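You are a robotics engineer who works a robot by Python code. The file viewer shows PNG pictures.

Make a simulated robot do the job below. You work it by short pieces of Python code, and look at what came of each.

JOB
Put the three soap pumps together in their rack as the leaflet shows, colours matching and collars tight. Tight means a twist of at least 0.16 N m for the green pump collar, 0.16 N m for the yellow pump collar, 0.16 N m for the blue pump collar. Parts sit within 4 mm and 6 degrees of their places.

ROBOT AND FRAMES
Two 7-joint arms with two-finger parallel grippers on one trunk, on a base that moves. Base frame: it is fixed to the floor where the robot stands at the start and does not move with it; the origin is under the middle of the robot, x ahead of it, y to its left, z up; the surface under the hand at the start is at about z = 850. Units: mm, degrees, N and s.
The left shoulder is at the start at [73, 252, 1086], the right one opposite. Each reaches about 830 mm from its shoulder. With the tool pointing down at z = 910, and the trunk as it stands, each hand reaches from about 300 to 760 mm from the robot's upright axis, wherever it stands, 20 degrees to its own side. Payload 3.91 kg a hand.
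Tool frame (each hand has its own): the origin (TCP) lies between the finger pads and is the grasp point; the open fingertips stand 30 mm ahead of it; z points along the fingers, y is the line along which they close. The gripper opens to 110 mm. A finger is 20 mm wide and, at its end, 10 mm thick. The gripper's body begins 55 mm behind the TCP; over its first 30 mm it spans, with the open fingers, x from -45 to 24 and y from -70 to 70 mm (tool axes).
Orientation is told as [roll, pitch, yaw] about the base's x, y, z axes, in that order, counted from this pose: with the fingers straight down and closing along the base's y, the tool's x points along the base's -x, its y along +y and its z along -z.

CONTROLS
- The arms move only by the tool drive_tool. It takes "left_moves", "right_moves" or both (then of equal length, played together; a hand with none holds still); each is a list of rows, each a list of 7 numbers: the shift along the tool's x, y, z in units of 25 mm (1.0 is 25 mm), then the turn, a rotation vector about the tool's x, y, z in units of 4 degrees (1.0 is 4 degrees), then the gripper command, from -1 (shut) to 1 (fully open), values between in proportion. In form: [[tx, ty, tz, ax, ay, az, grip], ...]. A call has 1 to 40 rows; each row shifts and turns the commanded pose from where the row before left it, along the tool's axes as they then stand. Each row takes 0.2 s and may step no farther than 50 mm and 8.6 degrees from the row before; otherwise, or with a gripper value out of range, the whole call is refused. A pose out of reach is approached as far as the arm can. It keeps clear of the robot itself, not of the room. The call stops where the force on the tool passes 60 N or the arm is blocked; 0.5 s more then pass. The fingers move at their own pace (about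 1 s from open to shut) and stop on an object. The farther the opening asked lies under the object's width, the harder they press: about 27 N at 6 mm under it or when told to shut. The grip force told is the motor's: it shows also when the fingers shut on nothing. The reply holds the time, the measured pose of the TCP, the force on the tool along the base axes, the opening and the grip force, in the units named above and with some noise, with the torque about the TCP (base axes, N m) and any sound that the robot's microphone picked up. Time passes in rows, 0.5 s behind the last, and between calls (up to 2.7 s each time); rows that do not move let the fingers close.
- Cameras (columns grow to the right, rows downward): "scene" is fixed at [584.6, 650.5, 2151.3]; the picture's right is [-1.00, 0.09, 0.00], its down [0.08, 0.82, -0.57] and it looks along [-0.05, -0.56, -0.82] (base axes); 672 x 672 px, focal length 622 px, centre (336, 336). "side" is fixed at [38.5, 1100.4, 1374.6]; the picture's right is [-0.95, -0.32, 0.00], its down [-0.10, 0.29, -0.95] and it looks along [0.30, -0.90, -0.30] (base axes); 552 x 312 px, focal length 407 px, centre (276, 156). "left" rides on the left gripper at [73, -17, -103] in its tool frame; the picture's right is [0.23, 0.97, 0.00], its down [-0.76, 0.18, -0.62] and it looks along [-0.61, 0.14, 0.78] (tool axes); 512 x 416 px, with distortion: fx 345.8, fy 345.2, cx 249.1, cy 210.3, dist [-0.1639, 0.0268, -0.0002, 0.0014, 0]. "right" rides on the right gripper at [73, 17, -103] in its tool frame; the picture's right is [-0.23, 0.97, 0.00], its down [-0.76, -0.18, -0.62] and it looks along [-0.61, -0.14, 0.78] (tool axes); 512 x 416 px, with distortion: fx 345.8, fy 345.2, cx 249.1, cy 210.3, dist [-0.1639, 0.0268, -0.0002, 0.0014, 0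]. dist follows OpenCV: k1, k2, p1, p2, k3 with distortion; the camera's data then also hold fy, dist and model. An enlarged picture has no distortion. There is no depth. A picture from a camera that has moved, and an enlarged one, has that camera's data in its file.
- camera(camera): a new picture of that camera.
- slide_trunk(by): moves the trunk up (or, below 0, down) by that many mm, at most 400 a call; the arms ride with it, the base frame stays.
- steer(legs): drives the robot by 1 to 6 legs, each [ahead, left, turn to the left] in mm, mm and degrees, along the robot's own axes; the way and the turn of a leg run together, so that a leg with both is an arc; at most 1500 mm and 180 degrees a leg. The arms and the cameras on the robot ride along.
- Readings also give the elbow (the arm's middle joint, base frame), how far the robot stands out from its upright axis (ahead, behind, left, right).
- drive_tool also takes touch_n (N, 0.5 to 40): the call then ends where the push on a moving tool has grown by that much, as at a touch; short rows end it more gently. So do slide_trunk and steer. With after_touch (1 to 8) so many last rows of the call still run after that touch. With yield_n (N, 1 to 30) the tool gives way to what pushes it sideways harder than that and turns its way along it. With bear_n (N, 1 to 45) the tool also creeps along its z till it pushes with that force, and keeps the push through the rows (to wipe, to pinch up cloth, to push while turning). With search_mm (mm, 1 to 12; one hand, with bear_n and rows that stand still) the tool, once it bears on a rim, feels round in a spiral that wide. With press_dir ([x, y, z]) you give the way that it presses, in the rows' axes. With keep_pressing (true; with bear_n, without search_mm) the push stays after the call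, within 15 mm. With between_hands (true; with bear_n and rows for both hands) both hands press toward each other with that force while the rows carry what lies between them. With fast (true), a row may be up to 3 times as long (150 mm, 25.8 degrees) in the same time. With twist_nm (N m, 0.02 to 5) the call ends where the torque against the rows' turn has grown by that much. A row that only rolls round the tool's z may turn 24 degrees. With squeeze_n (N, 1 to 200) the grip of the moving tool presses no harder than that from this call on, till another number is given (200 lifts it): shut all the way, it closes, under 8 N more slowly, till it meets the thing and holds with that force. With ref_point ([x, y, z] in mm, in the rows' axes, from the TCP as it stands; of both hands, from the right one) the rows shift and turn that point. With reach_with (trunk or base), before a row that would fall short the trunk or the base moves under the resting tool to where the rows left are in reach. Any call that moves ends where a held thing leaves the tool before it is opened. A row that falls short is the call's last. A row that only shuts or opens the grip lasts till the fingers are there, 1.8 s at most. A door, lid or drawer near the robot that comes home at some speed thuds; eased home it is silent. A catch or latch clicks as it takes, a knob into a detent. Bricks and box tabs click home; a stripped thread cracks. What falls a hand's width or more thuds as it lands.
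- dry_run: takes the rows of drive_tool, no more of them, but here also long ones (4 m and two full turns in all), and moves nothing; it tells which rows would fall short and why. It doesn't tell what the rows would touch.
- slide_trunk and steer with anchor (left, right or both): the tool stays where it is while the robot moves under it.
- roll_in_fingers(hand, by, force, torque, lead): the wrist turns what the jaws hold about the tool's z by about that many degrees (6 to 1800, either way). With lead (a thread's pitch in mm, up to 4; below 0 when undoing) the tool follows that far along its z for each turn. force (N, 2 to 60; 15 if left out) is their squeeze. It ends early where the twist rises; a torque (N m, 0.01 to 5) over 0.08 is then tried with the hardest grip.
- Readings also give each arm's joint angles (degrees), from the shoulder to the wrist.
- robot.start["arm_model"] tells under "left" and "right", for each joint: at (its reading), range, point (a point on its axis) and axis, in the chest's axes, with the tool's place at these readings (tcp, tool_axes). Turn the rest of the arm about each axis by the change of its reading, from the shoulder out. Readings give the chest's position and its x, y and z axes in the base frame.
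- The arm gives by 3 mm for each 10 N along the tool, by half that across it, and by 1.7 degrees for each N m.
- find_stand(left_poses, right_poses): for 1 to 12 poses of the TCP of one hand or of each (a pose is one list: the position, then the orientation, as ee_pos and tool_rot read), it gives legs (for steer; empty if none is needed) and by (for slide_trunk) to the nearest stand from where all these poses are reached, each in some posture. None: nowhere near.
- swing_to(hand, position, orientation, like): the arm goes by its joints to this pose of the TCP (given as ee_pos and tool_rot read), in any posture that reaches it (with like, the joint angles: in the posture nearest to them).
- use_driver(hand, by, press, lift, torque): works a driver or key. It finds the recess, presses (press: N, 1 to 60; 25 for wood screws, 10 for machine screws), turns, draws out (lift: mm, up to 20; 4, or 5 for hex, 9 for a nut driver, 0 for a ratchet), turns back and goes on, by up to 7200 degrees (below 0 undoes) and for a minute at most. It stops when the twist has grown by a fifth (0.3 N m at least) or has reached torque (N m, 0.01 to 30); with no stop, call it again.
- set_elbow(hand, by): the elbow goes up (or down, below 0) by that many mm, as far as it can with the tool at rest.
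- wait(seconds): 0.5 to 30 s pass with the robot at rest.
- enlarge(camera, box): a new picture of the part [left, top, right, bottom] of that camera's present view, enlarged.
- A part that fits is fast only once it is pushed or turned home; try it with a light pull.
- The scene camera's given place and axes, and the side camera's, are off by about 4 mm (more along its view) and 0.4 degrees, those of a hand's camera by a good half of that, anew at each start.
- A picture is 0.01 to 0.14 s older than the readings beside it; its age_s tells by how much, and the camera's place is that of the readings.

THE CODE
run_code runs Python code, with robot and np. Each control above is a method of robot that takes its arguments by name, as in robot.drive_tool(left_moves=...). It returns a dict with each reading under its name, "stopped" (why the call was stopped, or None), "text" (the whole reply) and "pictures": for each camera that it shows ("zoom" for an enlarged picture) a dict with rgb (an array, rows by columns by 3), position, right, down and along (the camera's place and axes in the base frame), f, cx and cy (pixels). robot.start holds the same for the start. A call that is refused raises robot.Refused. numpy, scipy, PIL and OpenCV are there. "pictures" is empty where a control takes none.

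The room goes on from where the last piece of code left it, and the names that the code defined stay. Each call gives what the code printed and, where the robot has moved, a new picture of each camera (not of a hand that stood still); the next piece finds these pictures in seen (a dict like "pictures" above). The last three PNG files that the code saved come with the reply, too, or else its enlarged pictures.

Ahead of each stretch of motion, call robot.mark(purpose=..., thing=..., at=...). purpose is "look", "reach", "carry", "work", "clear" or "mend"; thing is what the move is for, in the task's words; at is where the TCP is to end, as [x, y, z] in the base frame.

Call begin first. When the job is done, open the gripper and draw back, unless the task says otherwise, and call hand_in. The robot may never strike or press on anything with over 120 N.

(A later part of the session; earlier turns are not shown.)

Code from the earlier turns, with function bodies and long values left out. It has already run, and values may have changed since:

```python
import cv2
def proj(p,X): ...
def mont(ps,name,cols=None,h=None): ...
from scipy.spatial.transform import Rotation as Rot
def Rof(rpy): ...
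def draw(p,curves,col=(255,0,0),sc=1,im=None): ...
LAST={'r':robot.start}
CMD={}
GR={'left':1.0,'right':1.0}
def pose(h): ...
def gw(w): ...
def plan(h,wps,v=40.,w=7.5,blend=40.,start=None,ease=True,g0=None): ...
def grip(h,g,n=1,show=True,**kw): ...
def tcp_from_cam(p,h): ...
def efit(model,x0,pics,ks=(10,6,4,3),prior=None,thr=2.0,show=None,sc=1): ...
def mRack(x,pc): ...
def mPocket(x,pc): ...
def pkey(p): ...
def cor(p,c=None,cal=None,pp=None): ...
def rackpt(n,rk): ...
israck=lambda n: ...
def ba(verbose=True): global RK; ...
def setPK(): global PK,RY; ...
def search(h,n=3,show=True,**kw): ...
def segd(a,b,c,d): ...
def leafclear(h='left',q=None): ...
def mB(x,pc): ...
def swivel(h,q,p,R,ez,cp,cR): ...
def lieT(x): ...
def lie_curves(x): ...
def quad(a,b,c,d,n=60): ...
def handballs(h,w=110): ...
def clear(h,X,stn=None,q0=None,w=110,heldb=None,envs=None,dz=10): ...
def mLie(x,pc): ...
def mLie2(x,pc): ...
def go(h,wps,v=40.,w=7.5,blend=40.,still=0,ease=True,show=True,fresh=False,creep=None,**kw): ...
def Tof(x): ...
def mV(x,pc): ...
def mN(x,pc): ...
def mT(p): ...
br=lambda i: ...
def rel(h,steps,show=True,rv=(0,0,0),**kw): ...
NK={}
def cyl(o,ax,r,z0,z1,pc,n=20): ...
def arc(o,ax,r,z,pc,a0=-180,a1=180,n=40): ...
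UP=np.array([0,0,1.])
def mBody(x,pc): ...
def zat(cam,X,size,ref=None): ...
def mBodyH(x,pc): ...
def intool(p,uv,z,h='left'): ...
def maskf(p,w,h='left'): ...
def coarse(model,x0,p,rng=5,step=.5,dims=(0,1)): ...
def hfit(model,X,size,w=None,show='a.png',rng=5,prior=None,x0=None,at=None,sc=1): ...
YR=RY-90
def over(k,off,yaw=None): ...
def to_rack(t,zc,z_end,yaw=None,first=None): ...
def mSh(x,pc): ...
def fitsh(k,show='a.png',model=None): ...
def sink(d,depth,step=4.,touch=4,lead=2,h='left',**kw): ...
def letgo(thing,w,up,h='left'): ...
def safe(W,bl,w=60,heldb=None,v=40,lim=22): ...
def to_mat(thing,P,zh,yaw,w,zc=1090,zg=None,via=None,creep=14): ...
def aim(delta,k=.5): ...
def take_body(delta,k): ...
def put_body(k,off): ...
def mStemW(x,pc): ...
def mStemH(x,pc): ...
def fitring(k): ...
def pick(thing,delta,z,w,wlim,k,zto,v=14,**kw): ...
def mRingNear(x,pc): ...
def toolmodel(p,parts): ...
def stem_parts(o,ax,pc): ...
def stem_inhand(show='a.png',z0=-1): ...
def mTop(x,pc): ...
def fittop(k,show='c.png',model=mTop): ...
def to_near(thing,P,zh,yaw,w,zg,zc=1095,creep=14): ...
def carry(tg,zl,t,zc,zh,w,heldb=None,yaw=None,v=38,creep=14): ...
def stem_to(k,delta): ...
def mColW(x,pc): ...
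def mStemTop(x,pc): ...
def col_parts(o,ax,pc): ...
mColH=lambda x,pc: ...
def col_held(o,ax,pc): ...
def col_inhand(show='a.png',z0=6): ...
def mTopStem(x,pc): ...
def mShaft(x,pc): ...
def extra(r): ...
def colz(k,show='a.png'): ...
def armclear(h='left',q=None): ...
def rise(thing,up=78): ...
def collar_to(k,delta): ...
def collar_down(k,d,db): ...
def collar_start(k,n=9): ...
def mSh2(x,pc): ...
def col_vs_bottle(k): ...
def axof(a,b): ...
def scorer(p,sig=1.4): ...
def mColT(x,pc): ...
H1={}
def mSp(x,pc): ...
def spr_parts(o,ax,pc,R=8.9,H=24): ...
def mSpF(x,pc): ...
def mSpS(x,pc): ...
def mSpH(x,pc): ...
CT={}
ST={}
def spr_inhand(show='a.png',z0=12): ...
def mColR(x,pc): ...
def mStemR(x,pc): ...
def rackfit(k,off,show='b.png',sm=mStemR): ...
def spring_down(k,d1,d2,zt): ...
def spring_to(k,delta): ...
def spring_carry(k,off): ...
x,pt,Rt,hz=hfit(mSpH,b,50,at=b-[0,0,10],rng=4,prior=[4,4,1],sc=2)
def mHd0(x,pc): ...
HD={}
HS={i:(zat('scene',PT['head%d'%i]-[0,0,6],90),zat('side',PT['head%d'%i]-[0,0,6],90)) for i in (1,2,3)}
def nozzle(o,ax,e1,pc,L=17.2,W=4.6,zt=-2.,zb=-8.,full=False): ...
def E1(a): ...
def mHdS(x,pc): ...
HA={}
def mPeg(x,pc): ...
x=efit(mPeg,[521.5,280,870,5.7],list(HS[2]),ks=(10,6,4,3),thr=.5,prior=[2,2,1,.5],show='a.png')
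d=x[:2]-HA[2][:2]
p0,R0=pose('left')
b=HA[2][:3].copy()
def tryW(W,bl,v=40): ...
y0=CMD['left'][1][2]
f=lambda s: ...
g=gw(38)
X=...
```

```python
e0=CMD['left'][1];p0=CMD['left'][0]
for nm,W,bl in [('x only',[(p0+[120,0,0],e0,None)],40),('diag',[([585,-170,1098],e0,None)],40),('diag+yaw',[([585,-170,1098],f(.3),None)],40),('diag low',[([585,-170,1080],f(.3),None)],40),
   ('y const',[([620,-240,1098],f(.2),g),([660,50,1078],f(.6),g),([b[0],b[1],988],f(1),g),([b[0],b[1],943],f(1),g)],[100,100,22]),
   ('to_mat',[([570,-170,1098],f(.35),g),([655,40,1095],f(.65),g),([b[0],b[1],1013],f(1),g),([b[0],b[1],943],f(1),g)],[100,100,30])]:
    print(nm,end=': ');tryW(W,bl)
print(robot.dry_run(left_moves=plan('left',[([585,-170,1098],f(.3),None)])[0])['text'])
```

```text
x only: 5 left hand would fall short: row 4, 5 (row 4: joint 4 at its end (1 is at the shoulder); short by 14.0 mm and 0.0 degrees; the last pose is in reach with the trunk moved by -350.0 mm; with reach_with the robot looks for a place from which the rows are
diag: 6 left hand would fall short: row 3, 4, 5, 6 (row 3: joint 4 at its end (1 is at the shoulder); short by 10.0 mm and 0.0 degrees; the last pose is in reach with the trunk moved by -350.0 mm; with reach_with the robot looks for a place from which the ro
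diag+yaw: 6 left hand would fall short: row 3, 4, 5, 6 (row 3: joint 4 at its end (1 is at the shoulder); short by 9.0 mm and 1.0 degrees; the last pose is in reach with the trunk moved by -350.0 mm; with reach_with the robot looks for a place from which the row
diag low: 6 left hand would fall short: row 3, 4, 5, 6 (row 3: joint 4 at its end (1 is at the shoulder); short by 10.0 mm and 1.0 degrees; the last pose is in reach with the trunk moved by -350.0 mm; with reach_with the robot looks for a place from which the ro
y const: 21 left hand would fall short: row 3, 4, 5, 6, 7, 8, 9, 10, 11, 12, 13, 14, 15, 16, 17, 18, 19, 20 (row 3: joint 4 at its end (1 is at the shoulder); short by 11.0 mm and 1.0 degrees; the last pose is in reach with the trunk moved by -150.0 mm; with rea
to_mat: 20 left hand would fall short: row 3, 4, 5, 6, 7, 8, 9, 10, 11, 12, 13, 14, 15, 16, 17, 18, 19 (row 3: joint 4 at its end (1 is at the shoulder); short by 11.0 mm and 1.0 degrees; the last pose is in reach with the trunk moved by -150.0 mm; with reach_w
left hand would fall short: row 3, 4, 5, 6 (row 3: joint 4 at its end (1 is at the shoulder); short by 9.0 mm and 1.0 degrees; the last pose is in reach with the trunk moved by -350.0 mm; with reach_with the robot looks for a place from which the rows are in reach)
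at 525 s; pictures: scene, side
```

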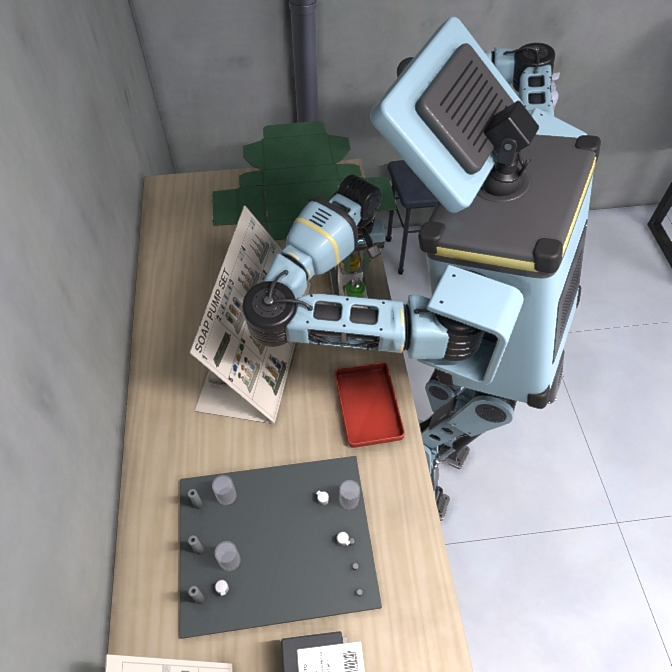

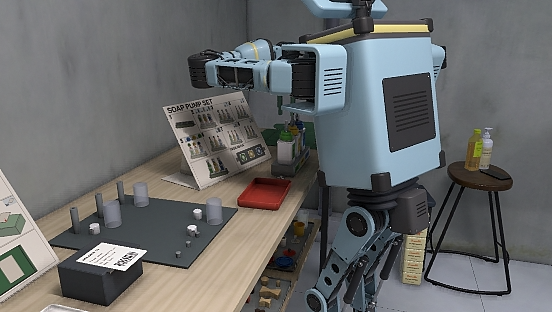

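```python
print(R0)
R0=np.diag([-1.,1,-1])
import types
used=set()
for n_,f_ in list(globals().items()):
    if isinstance(f_,types.FunctionType) and f_.__globals__ is globals():
        def names(c):
            s=set(i.argval for i in __import__('dis').get_instructions(c) if i.opname=='LOAD_GLOBAL')
            for k_ in c.co_consts:
                if isinstance(k_,types.CodeType): s|=names(k_)
            return s
        for m_ in names(f_.__code__):
            if m_ in globals() and not callable(globals()[m_]) and not isinstance(globals()[m_],types.ModuleType): used.add((m_,n_))
dd_={}
for m_,n_ in used: dd_.setdefault(m_,[]).append(n_)
print(dd_)
X=tryW([([585,-170,1098],f(.3),g),([635,50,1078],f(.6),g),([b[0],b[1],988],f(1),g),([b[0],b[1],943],f(1),g)],[100,100,22])
for k,yaw in(('B',19),('Y',2),('Y',-15),('G',2),('G',-178.3),('B',-178.3)):
    print(k,yaw,end=' ');tryW([([*p0[:2],1110],[0,0,YR],None),([*NK[k][:2],1130],[0,0,yaw],None),([*NK[k][:2],1050],[0,0,yaw],None)],40)
```

```text
[[-0.  1. -0.]
 [ 1.  0. -0.]
 [-0. -0. -1.]]
{'UP': ['mHdS', 'mColW', 'mPeg', 'mSpH', 'mShaft', 'mStemR', 'mBodyH', 'mStemW', 'mSpS', 'mStemH', 'mHd0', 'mStemTop', 'mColR', 'mBody', 'mSh', 'mSp', 'mColH', 'mRingNear', 'axof', 'mSpF'], 'RY': ['col_vs_bottle', 'mRingNear', 'setPK', 'fittop', 'fitsh', 'mPocket'], 'robot': ['search', 'zat', 'to_mat', 'safe', 'rise', 'collar_start', 'take_body', 'zoom', 'tryW', 'go2', 'to_near', 'pick', 'rel', 'go', 'letgo', 'dry', 'grip'], 'OBS': ['ob', 'ba'], 'NK': ['fittop', 'fitsh', 'pick', 'spring_down', 'spring_carry', 'over', 'col_vs_bottle', 'fitring', 'spring_to', 'stem_to', 'collar_down', 'collar_start', 'put_body', 'collar_to', 'colz', 'take_body'], 'LAST': ['pose', 'leg_to', 'col_vs_bottle', 'chest', 'hfit', 'clear', 'plan', 'rise', 'upd',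 'col_inhand', 'spr_inhand', 'leafclear', 'armclear', 'fittop', 'rackfit'], 'YR': ['over', 'carry', 'to_rack'], 'CMD': ['go2', 'pick', 'spring_down', 'go', 'spring_carry', 'aim', 'letgo', 'search', 'to_mat', 'collar_down', 'collar_start', 'carry', 'to_rack', 'plan', 'put_body', 'to_near', 'rise', 'rel', 'take_body'], 'GR': ['go2', 'rel', 'go', 'search', 'grip', 'rise', 'plan'], 'HH': ['mHdS'], 'RG': ['collar_to', 'fittop', 'stem_to'], 'CT': ['spring_to', 'rackfit', 'spring_carry'], 'ST': ['rackfit', 'spring_carry', 'spring_to'], 'CAL': ['ba', 'cor'], 'cpU': ['chest_at'], 'ENV': ['safe', 'armclear', 'clear'], 'AM': ['swivel', 'ik', 'fk', 'margin'], 'R0': ['mH', 'Rof', 'held', 'rpyof'], 'T': ['evalstand'], 'y0': ['f'], 'RK': ['ba', 'setPK'], 'HR': ['mHdS'], 'PT': ['leafclear', 'ba'], 'Rt': ['mH'], 'PP': ['cor', 'ba'], 'SAMEZ': ['ba'], 'pt': ['mH'], 'zt': ['lieT'], 'CN': ['collar_start', 'collar_to'], 'PSIG': ['ba'], 'SIG': ['ba'], 'cRU': ['chest_at']}
19 every row is in reach
B 19 18 every row is in reach
Y 2 15 every row is in reach
Y -15 13 every row is in reach
G 2 15 every row is in reach
G -178.3 15 every row is in reach
B -178.3 16 every row is in reach
at 525 s; pictures: scene, side
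```

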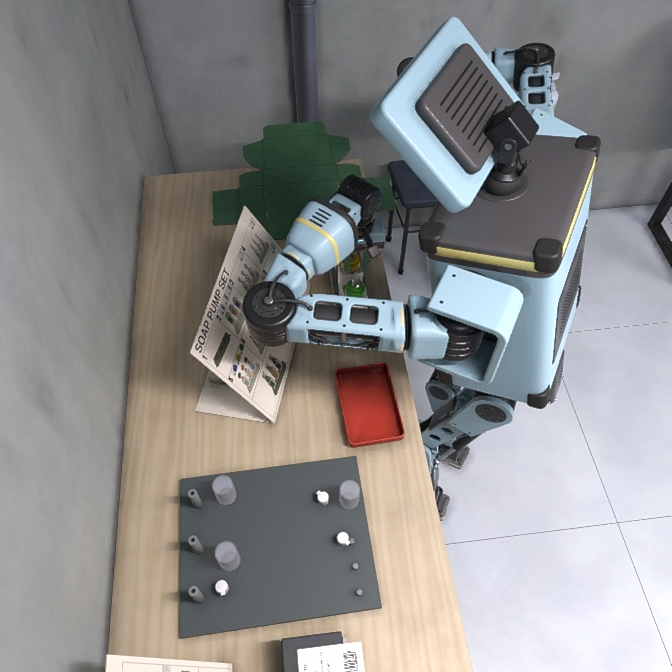

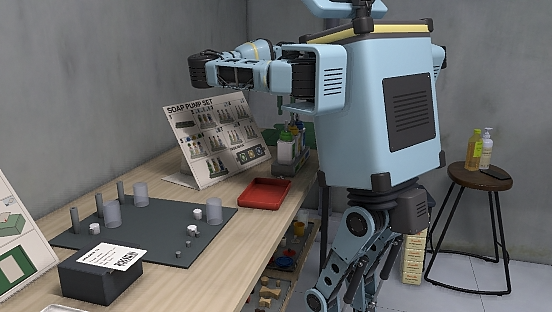

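```python
assert np.allclose(Rof([0,0,0]),np.diag([-1,1,-1]))
r=to_near('pump head',b,929,-35,38,893)
hz=zat('left',b-[0,0,8],60);mont([br(cv2.resize(hz['rgb'],None,fx=2,fy=2,interpolation=cv2.INTER_CUBIC))],'a.png')
mont([br(zat('side',[460,-350,1015],190)['rgb']),br(zat('scene',[460,-365,1010],230)['rgb'])],'b.png')
```

```text
leaflet 113; 19 every row is in reach
t 529.6 stopped None
 left p[543.4, 274.2, 931.2] rot[0.4, 0.0, -35.2] F[-0.3, 0.6, 0.0] T[0.01, -0.01, 0.01] w37.6 g0.1 q[95, 132, -110, 123, 80, -65, -12]
  off [ 3.6 -1.   2.2] rows 22 elbow [278.0, 354.9, 1255.4]
at 530 s; pictures: scene, left, side, a.png, b.png
```

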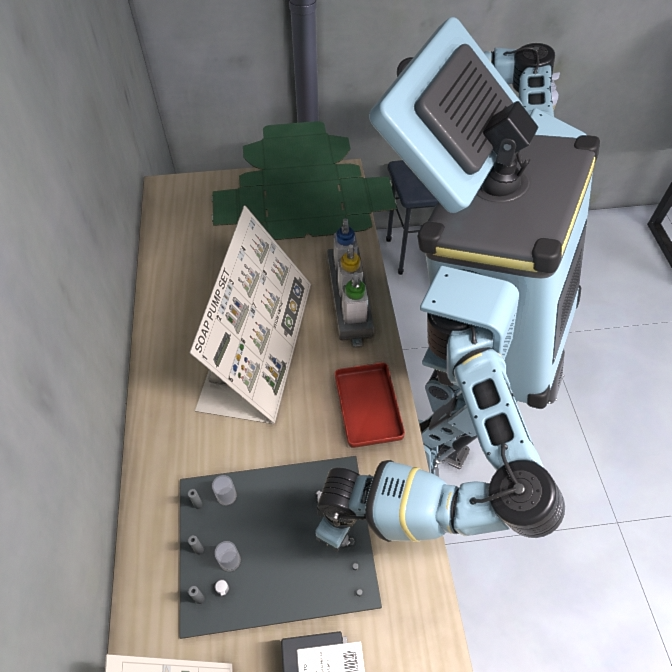

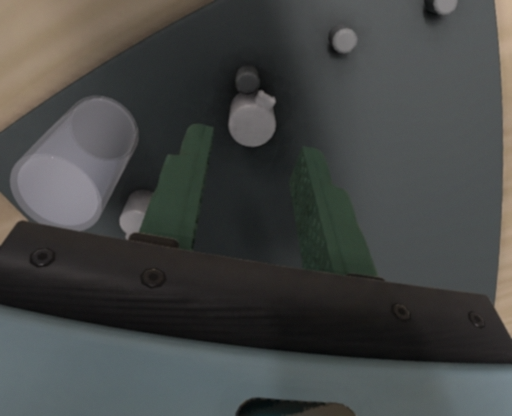

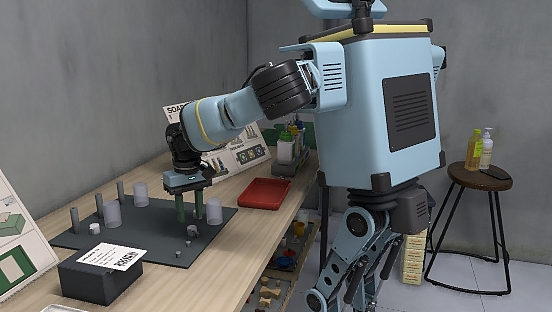

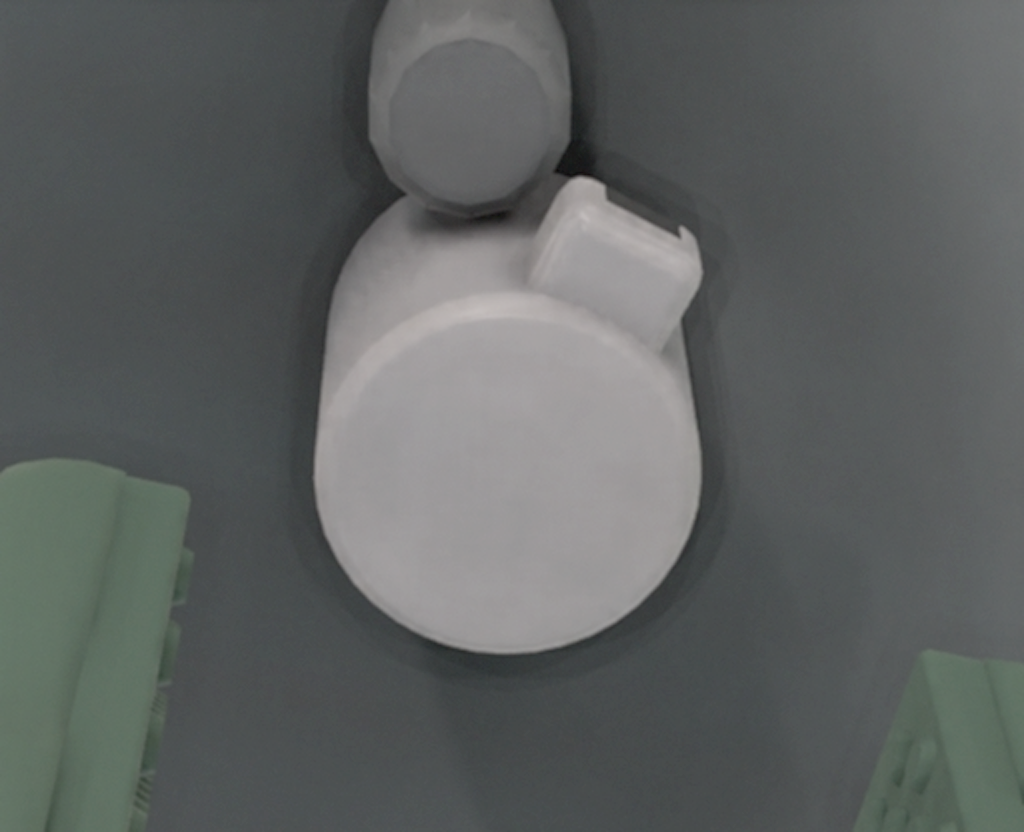

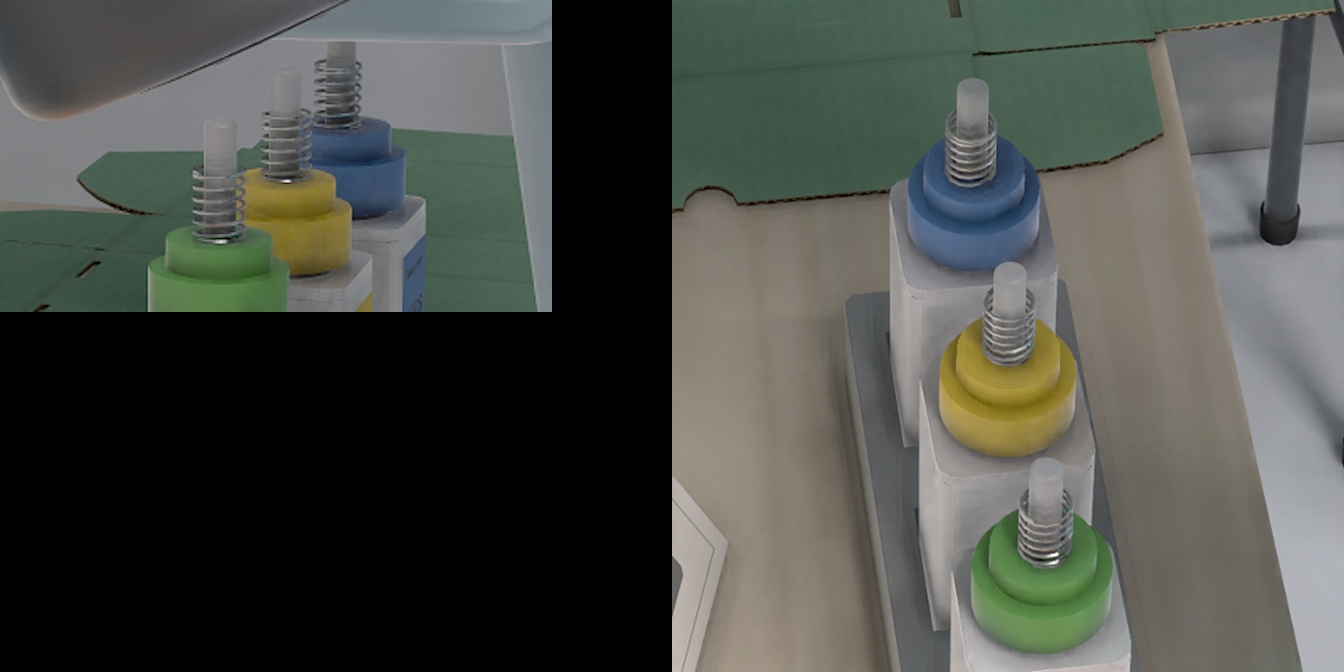

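```python
def head_pts(S):
    R,Hh,L,Wd,zt_,zb_=S;a=np.radians(np.arange(0,360,3.));C=[]
    for r_,z_ in [(R-1+np.cos(t),-1+np.sin(t)) for t in np.radians([0,20,40,60,90])]+[(R,-Hh+.4),(R-.4,-Hh)]:
        C.append(np.c_[r_*np.cos(a),r_*np.sin(a),np.full(len(a),z_)])
    sph=np.array([(np.cos(u)*np.cos(v),np.sin(u)*np.cos(v),np.sin(v)) for u in np.radians(np.arange(0,360,30)) for v in np.radians([-75,-50,-25,0,25,50,75])])*.9
    B=[sph+[x_,y_,z_] for x_ in(7,L-.9) for y_ in(-Wd+.9,Wd-.9) for z_ in(zt_-.9,zb_+.9)]
    return [np.vstack(C),np.vstack(B)]
def silmodel(world,x,p,step=3.,drop=None):
    """world(x)-> list of point clouds of convex bodies; gives a model of their joint outline"""
    pc=cor(p);Ps=world(x);UV=[proj(pc,P) for P in Ps];hull=[cv2.convexHull(u.astype(np.float32),returnPoints=False)[:,0] for u in UV];runs=[]
    for i,(u,h_) in enumerate(zip(UV,hull)):
        Q=np.vstack([u[h_],u[h_[0]]]);s=np.r_[0,np.cumsum(np.linalg.norm(np.diff(Q,axis=0),axis=1))];q=np.arange(0,s[-1],step);j=np.searchsorted(s,q,'right')-1;t=(q-s[j])/(s[j+1]-s[j]);I=h_[j];J=h_[(j+1)%len(h_)]
        uv=u[I]*(1-t[:,None])+u[J]*t[:,None];ok=np.ones(len(q),bool)
        for m in range(len(Ps)):
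            if m!=i: ok&=np.array([cv2.pointPolygonTest(UV[m][hull[m]].astype(np.float32),(float(a),float(b)),True)<-3 for a,b in uv])
        if drop is not None: ok&=~drop(uv)
        idx=np.where(ok)[0]
        for seg in np.split(idx,np.where(np.diff(idx)>1)[0]+1):
            if len(seg)>=3:runs.append((i,I[seg],J[seg],t[seg][:,None]))
    def m_(x,pc):
        Ps=world(x);return [Ps[i][I]*(1-t)+Ps[i][J]*t for i,I,J,t in runs]
    return m_
HSH=np.array([11.5,22,16.6,4.5,-1,-6.3])
def Rz(a): return Rot.from_euler('z',a,degrees=True).as_matrix()
def wHead(x):
    S=x[4:10] if len(x)>4 else HSH;return [P@Rz(x[3]).T+x[:3] for P in head_pts(S)]
def silfit(world,x0,p,prior,show=None,sc=2,ks=((10,6),(5,3)),drop=None):
    x=np.array(x0,float)
    for n,kk in enumerate(ks): x=efit(silmodel(world,x,p,drop=drop),x,[p],ks=kk,thr=.6,prior=prior,show=show if n==len(ks)-1 else None,sc=sc)
    return x
maskf(hz,LAST['r']['left_width']);pt,Rt=tcp_from_cam(hz,'left')
dr=lambda uv:(uv[:,0]>195)&(uv[:,0]<285)&(uv[:,1]<105)
x=coarse(silmodel(wHead,np.r_[b,128],hz),np.r_[b,128],hz,4)
x=silfit(wHead,np.r_[x,HSH],hz,[3,3,.3,5,.5,.5,1,.5,.5,.5],'a.png',drop=dr);print(x,pt,x[:3]-pt)
xh=x.copy();ims=[]
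for i,a_ in((1,-47),(2,128),(3,104)):
    p=H1['hd%d'%i];y=np.r_[HD[i][:2],880,a_];y=coarse(silmodel(wHead,y,p),y,p,3);y=silfit(wHead,np.r_[y,HSH],p,[3,3,.5,5,.5,.5,1,.5,.5,.5]);ims.append(br(draw(p,silmodel(wHead,y,p)(y,None))[:,10:-10]))
mont(ims,'b.png',3)
```

```text
fit [539.93 274.8  879.98 129.99  11.51  21.53  16.03   4.47  -1.49  -5.99] n 204 med 0.13 inl 0.98
fit [539.94 274.79 879.98 130.19  11.51  21.56  16.04   4.53  -1.54  -5.92] n 178 med 0.07 inl 1.00
[539.9 274.8 880.  130.2  11.5  21.6  16.    4.5  -1.5  -5.9] [542.8 274.  930.9] [ -2.8   0.8 -50.9]
fit [574.25 186.58 879.96 -49.05  11.54  21.79  16.19   4.41  -0.75  -6.39] n 222 med 0.13 inl 0.96
fit [574.24 186.58 879.95 -48.99  11.53  21.76  16.16   4.42  -0.71  -6.46] n 199 med 0.11 inl 0.99
fit [540.88 275.73 879.95 129.96  11.57  21.43  16.17   4.63  -1.24  -6.19] n 195 med 0.14 inl 0.96
fit [540.88 275.74 879.94 130.09  11.57  21.39  16.14   4.64  -1.37  -6.05] n 171 med 0.10 inl 0.99
fit [785.12 346.23 879.97 104.18  11.5   21.69  16.47   4.28  -0.85  -6.76] n 264 med 0.15 inl 0.95
fit [785.12 346.24 879.97 104.27  11.5   21.67  16.47   4.21  -0.72  -6.84] n 232 med 0.12 inl 1.00
at 530 s; pictures: a.png, b.png
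```

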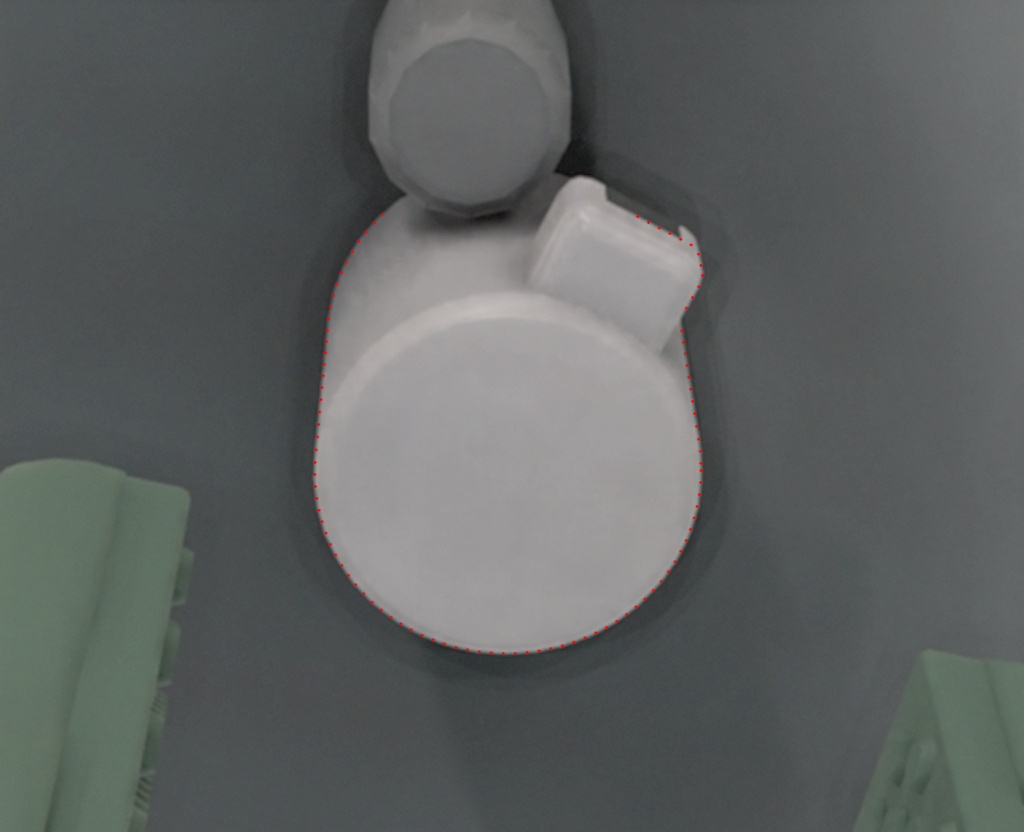

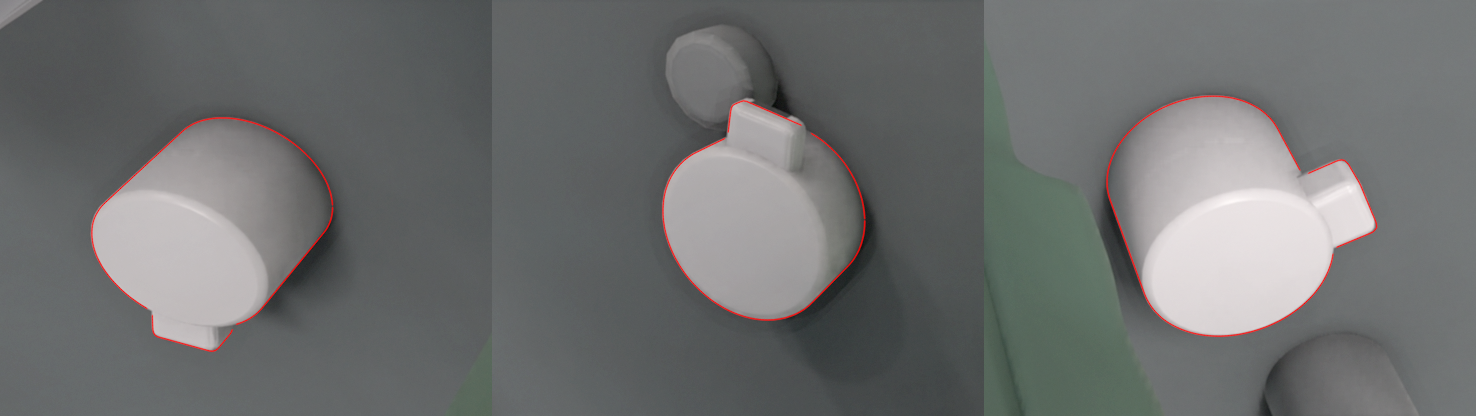

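```python
HSH=np.array([11.5,21.7,16.4,4.35,-.8,-6.7])
def pick2(thing,delta,z,w,wlim,k,zto,v=14,kk=.75,touch=None,**kw):
    tg=aim(delta,kk);e=CMD['left'][1];z0=CMD['left'][0][2]
    r=go('left',[([*tg,z0-(z0-z)*.35],e,None),([*tg,z],e,gw(w))],v=v,blend=5,**({'touch_n':touch} if touch else {}));assert r['stopped'] is None
    r=grip('left',kw.pop('g',-1),**kw);assert wlim[0]<r['left_width']<wlim[1],r['left_width']
    robot.mark(purpose='carry',thing=thing,at=[float(NK[k][0]),float(NK[k][1]),float(zto)]);return tg
def head_inhand(a0,z0=13.5,show='a.png',drop=None):
    """x=(tool x, tool y, tool z of the top, nozzle angle from tool +x counted about base z, lean about tool y)"""
    p,R=pose('left');hz=zat('left',p-[0,0,22],55);maskf(hz,LAST['r']['left_width']);pt,Rt=tcp_from_cam(hz,'left');F=np.diag([1.,-1,-1])
    def w(x):
        M=Rt@Rot.from_euler('y',x[4],degrees=True).as_matrix()@F@Rz(x[3]);return [P@M.T+pt+Rt@x[:3] for P in head_pts(HSH)]
    x=np.array([0,0,z0,a0,0.]);x=coarse(silmodel(w,x,hz,drop=drop),x,hz,3,.3,dims=(0,2));x=silfit(w,x,hz,[3,.3,1.5,5,.7],show,ks=((6,4),(4,3)),drop=drop)
    o=x[:3]+Rot.from_euler('y',x[4],degrees=True).as_matrix()@[0,0,HSH[1]];print('  head foot in tool',o,'nozzle from tool x %.1f'%x[3]);return o,x[3]
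tg=pick2('pump head',xh[:3]-pt,892.5,34,(19,24.5),'B',1064,touch=6,squeeze_n=200)
off,an=head_inhand(130.1-145,drop=lambda uv:(uv[:,0]>190)&(uv[:,0]<280)&(uv[:,1]<110))
```

```text
t 531.8 stopped None
 left p[541.4, 275.2, 895.5] rot[0.3, -0.2, -35.5] F[0.0, 0.5, 0.2] T[0.01, -0.03, -0.05] w35.9 g0.0 q[97, 129, -118, 120, 76, -60, -11]
  off [ 3.5 -0.5  3. ] rows 5 elbow [290.4, 357.3, 1245.4]
t 532.4 stopped None
 left p[541.3, 275.1, 895.6] rot[0.3, -0.1, -35.5] F[-0.1, 0.5, 0.7] T[-0.02, 0.01, -0.01] w21.8 g27.0 q[97, 129, -118, 120, 76, -60, -11]
fit [  0.49  -0.07  15.12 -13.69   0.43] n 87 med 0.09 inl 1.00
fit [  0.52  -0.09  15.07 -13.68   0.4 ] n 94 med 0.10 inl 0.99
  head foot in tool [ 0.7 -0.1 36.8] nozzle from tool x -13.7
at 532 s; pictures: scene, left, side, a.png
```

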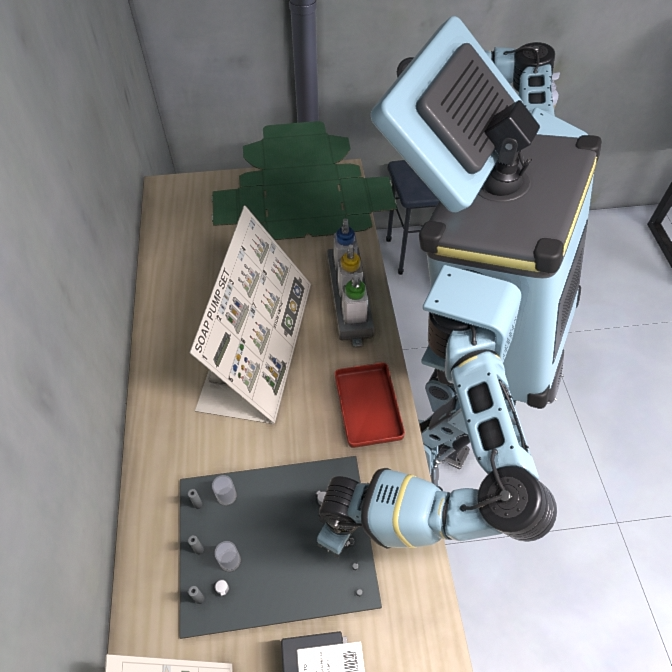

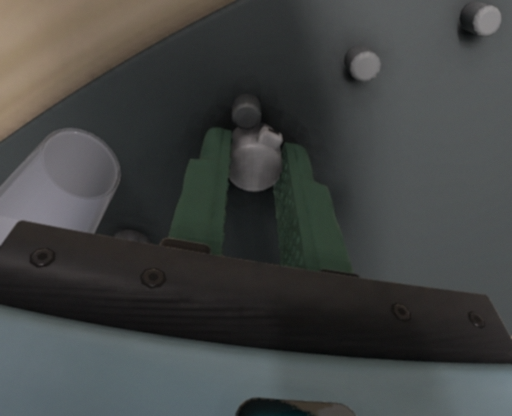

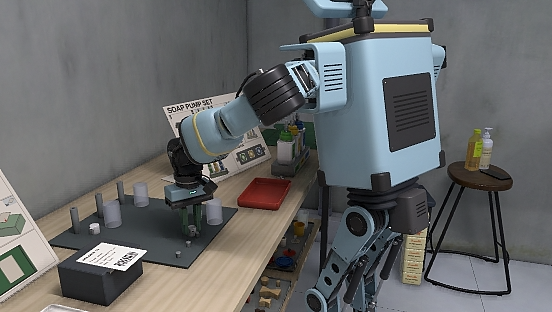

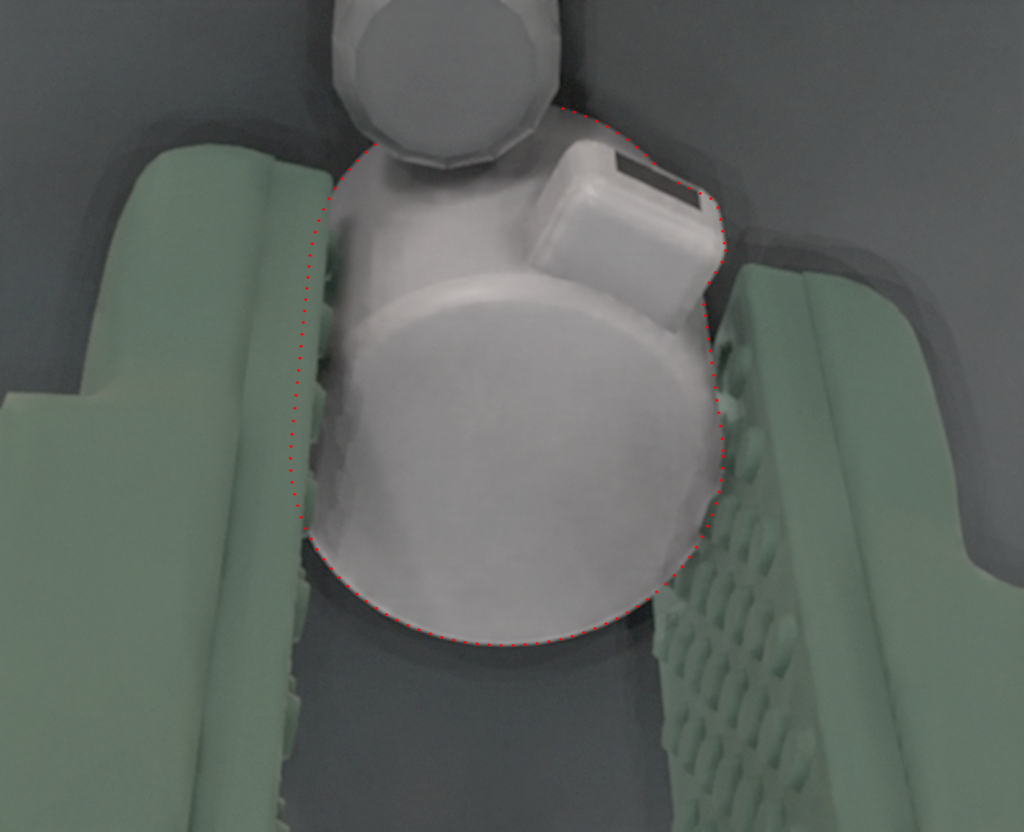

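```python
def mStemH2(x,pc):
    o=np.array(x[:3]);return cyl(o,UP,5.5,-3,-15,pc,20)+[arc(o,UP,5.5,-1.2,pc,-50,50,20)]
def head_carry(k,off,an,yaw):
    tg=CMD['left'][0][:2].copy() if 'left' in CMD else pose('left')[0][:2]
    t=over(k,off,yaw)+CT[k][:2]-NK[k][:2]+.6*(ST[k][:2]-CT[k][:2])
    r=carry(tg,1005,t,1138,1062+off[2],24,np.array([(0,0,25,18)]),yaw=yaw)
    print('nozzle direction %.1f'%(r['left_tool_rot'][2]+180+an))
    mont([br(zat('scene',[*NK[k][:2],1050],100)['rgb']),br(zat('side',[*NK[k][:2],1050],140)['rgb'])],'c.png')
head_carry('B',off,-14,15.7)
dc,ds,h=rackfit('B',off,sm=mStemH2)
```

```text
leaflet 141; 26 every row is in reach
t 538.5 stopped None
 left p[465.4, -451.2, 1098.5] rot[0.3, -0.2, 15.3] F[-0.3, -0.5, -1.0] T[-0.05, -0.04, 0.01] w21.7 g26.7 q[108, 0, -86, 88, 95, -94, 134]
  off [ 1.2 -0.1 -0.3] rows 29 elbow [586.3, -169.7, 1263.6]
nozzle direction 181.3
fit [ 464.66 -451.55 1007.16] n 128 med 0.20 inl 0.95
fit [ 465.09 -450.54 1048.16] n 22 med 0.29 inl 0.73
collar-part [-0.  -1.1] stem-part [ 0.4 -0.1] part foot over stem top 12.9
at 539 s; pictures: scene, left, side, c.png, b.png
```

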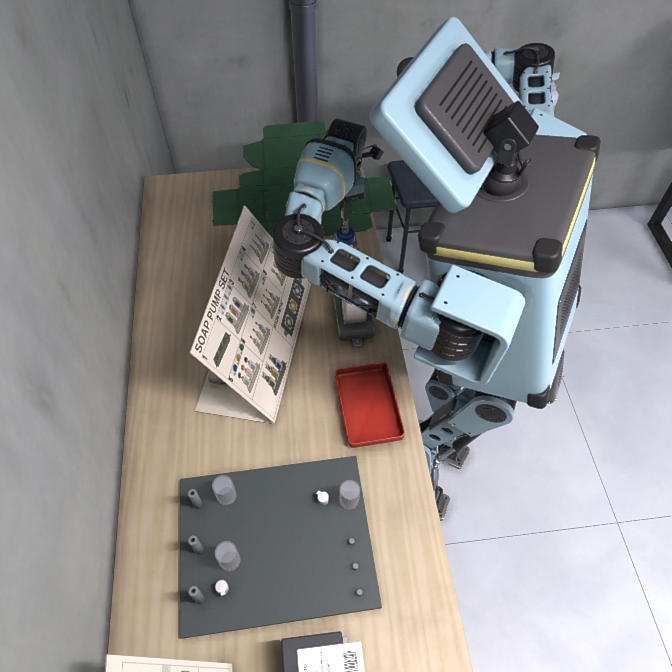

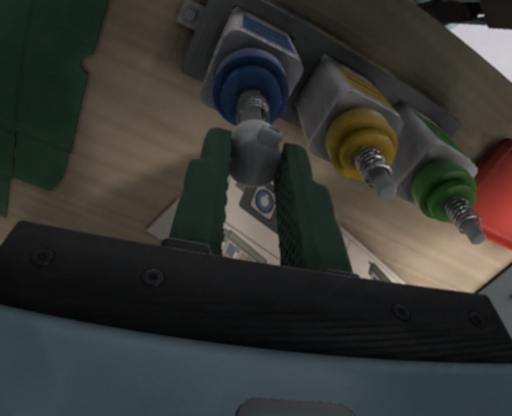

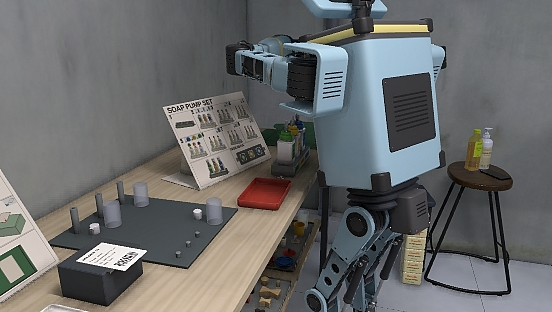

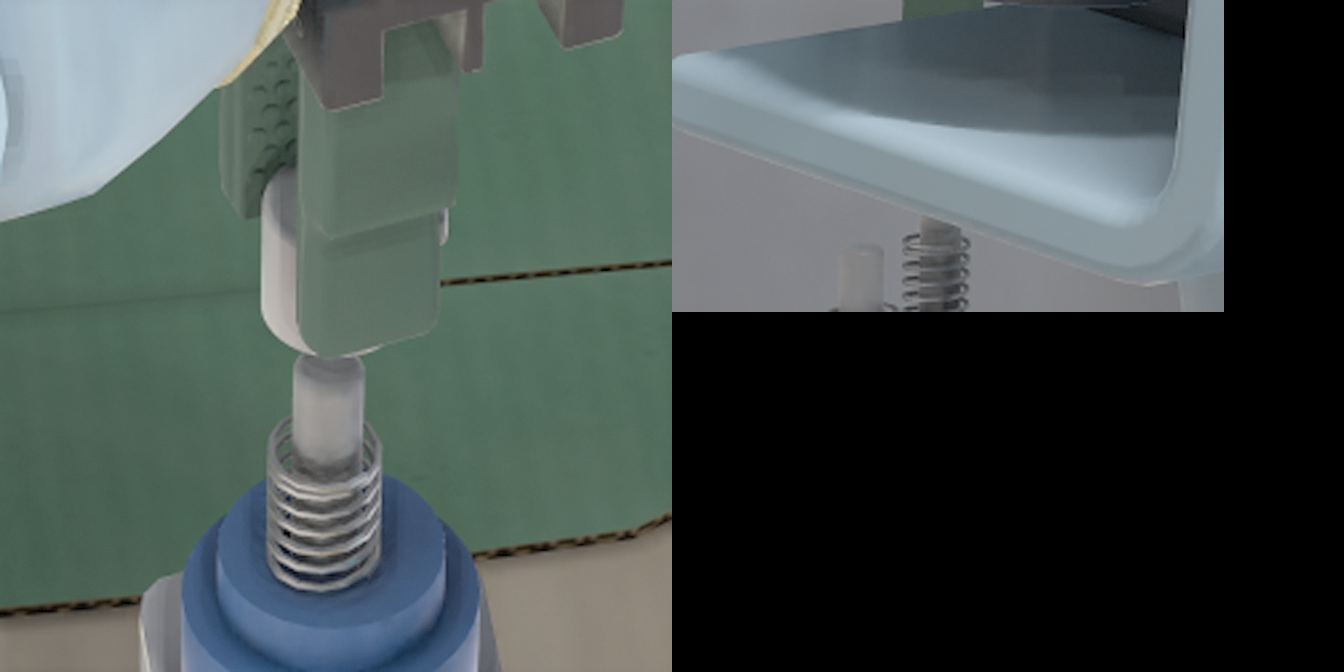

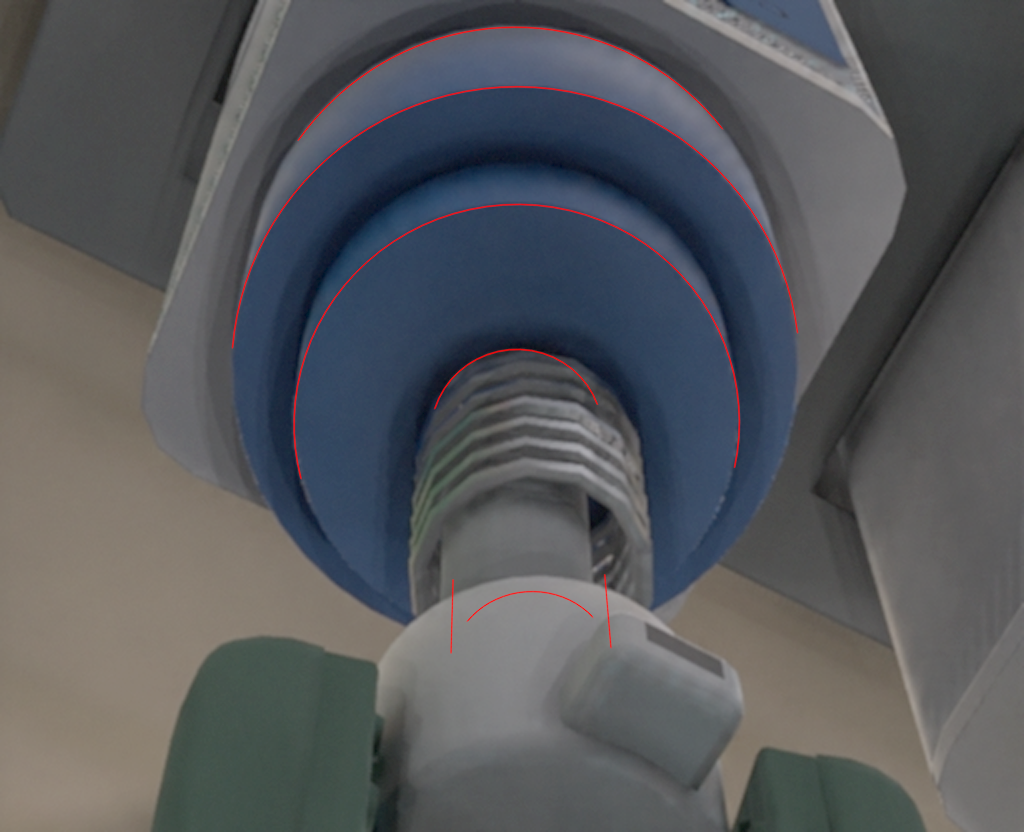

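```python
r=sink(np.array([.7,-1.0]),36,step=3.,touch=4)
def look_head(k,name='a.png'):
    mont([br(zat('scene',[*NK[k][:2],1035],100)['rgb']),br(zat('left',[*NK[k][:2],1030],65)['rgb']),br(zat('side',[*NK[k][:2],1030],120)['rgb'])],name,2)
look_head('B')
```

```text
t 540.8 stopped stopped in row 9 (left hand): the force on the tool changed by as much as was asked; the commanded pose now lies on the row's line, as far along as the tool got
 left p[465.2, -452.4, 1080.3] rot[0.3, -0.2, 15.3] F[0.1, -0.2, -0.2] T[0.0, 0.02, 0.0] w21.7 g26.4 q[106, 0, -88, 88, 93, -93, 134]
  sank 18.2
at 541 s; pictures: scene, left, side, a.png
```

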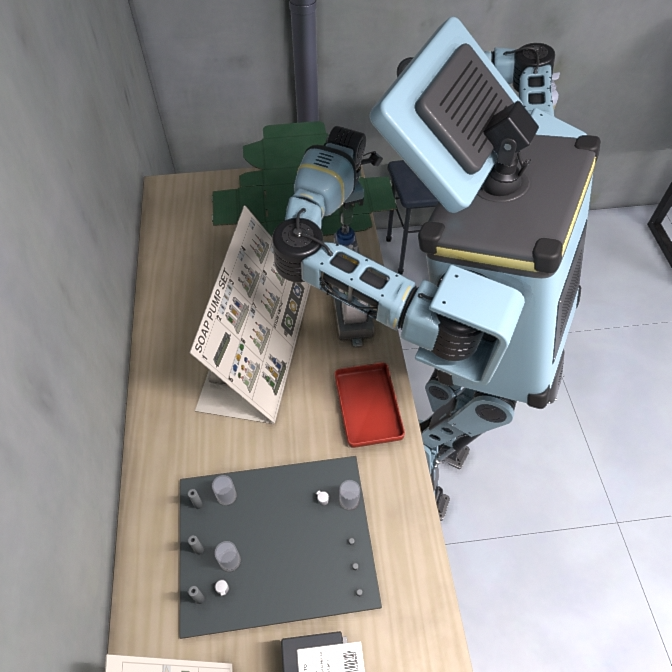

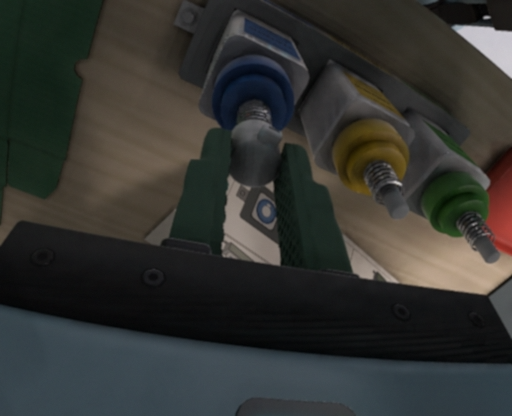

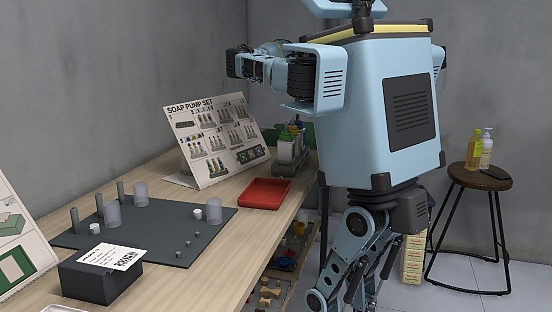

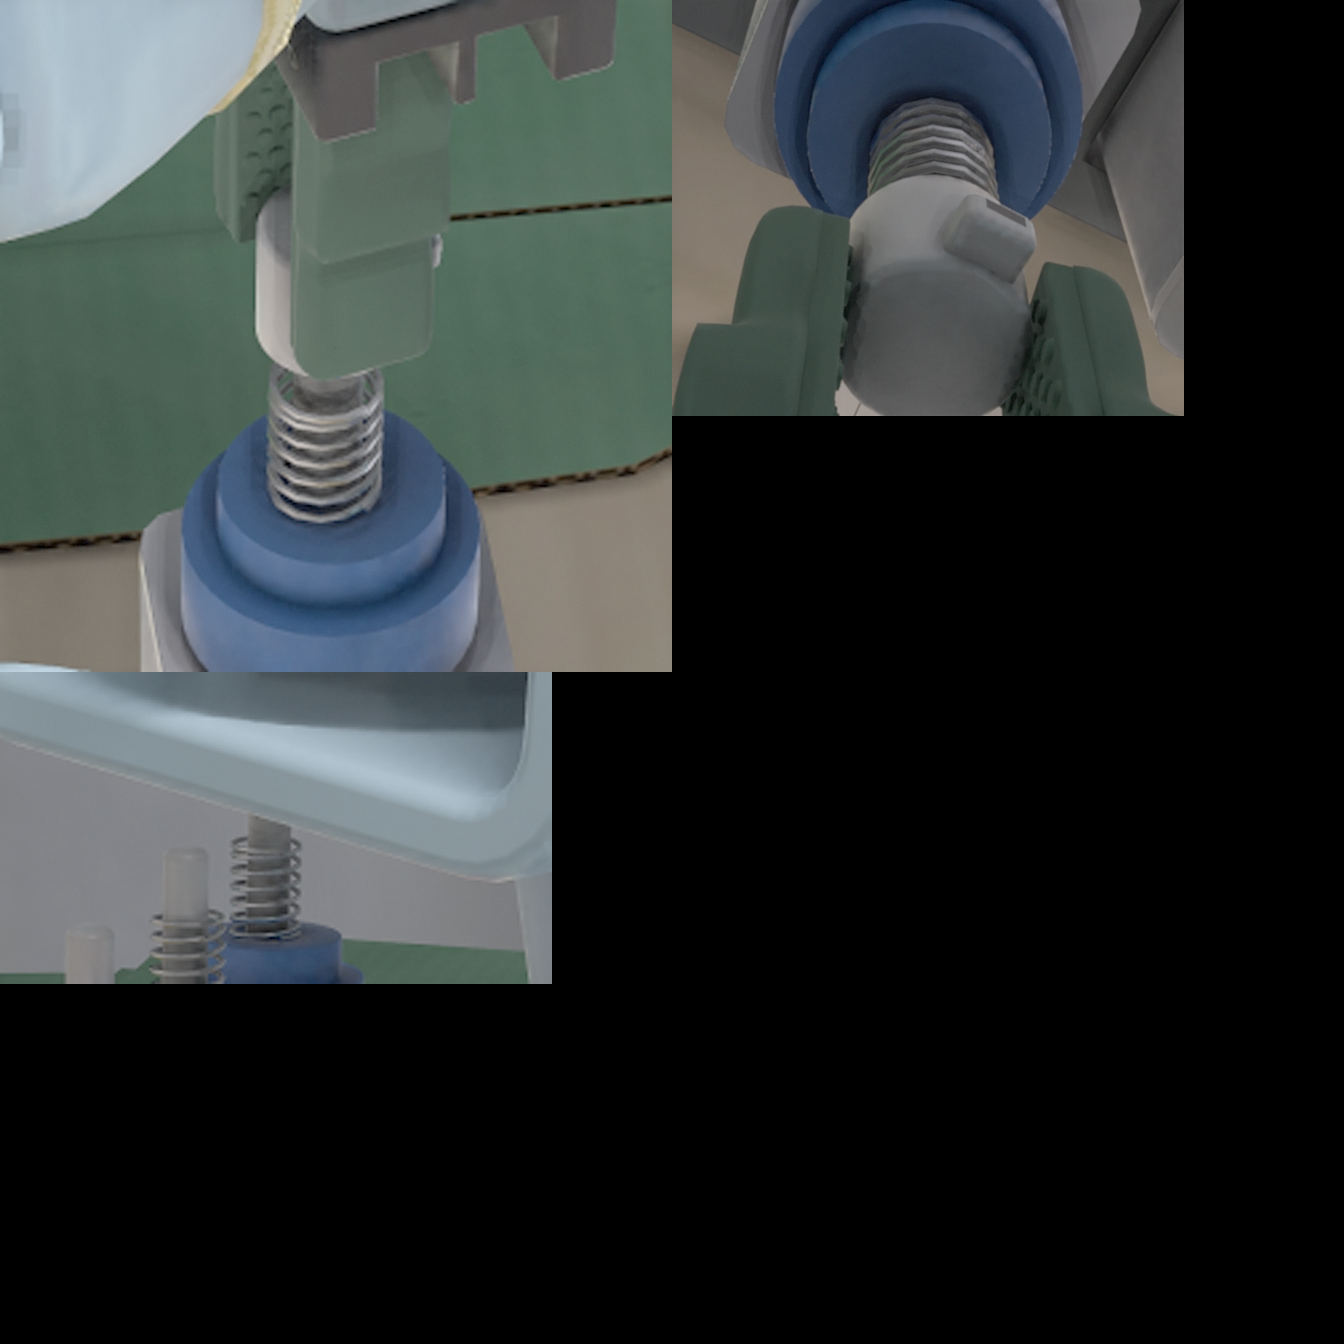

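```python
robot.mark(purpose='work',thing='pump head',at=[465.2,-452.4,1068])
r=rel('left',[(0,0,-z,0) for z in np.arange(2,18.1,2)],touch_n=20);print(r['text'].split('\n')[-3:])
look_head('B')
```

```text
t 542.9 stopped None
 left p[466.6, -453.0, 1070.9] rot[0.1, -0.2, 15.5] F[-0.1, 0.5, 15.4] T[-0.03, 0.0, 0.01] w21.7 g26.8 q[105, 0, -88, 88, 92, -92, 134]
   ['heard: snap']
['chest position: [169.0, -184.0, 1241.4]', 'chest axes: [[0.8397, -0.4943, -0.2248], [0.5073, 0.8618, -0.0002], [0.1938, -0.1139, 0.9744]]', 'heard: snap']
at 543 s; pictures: scene, left, side, a.png
```

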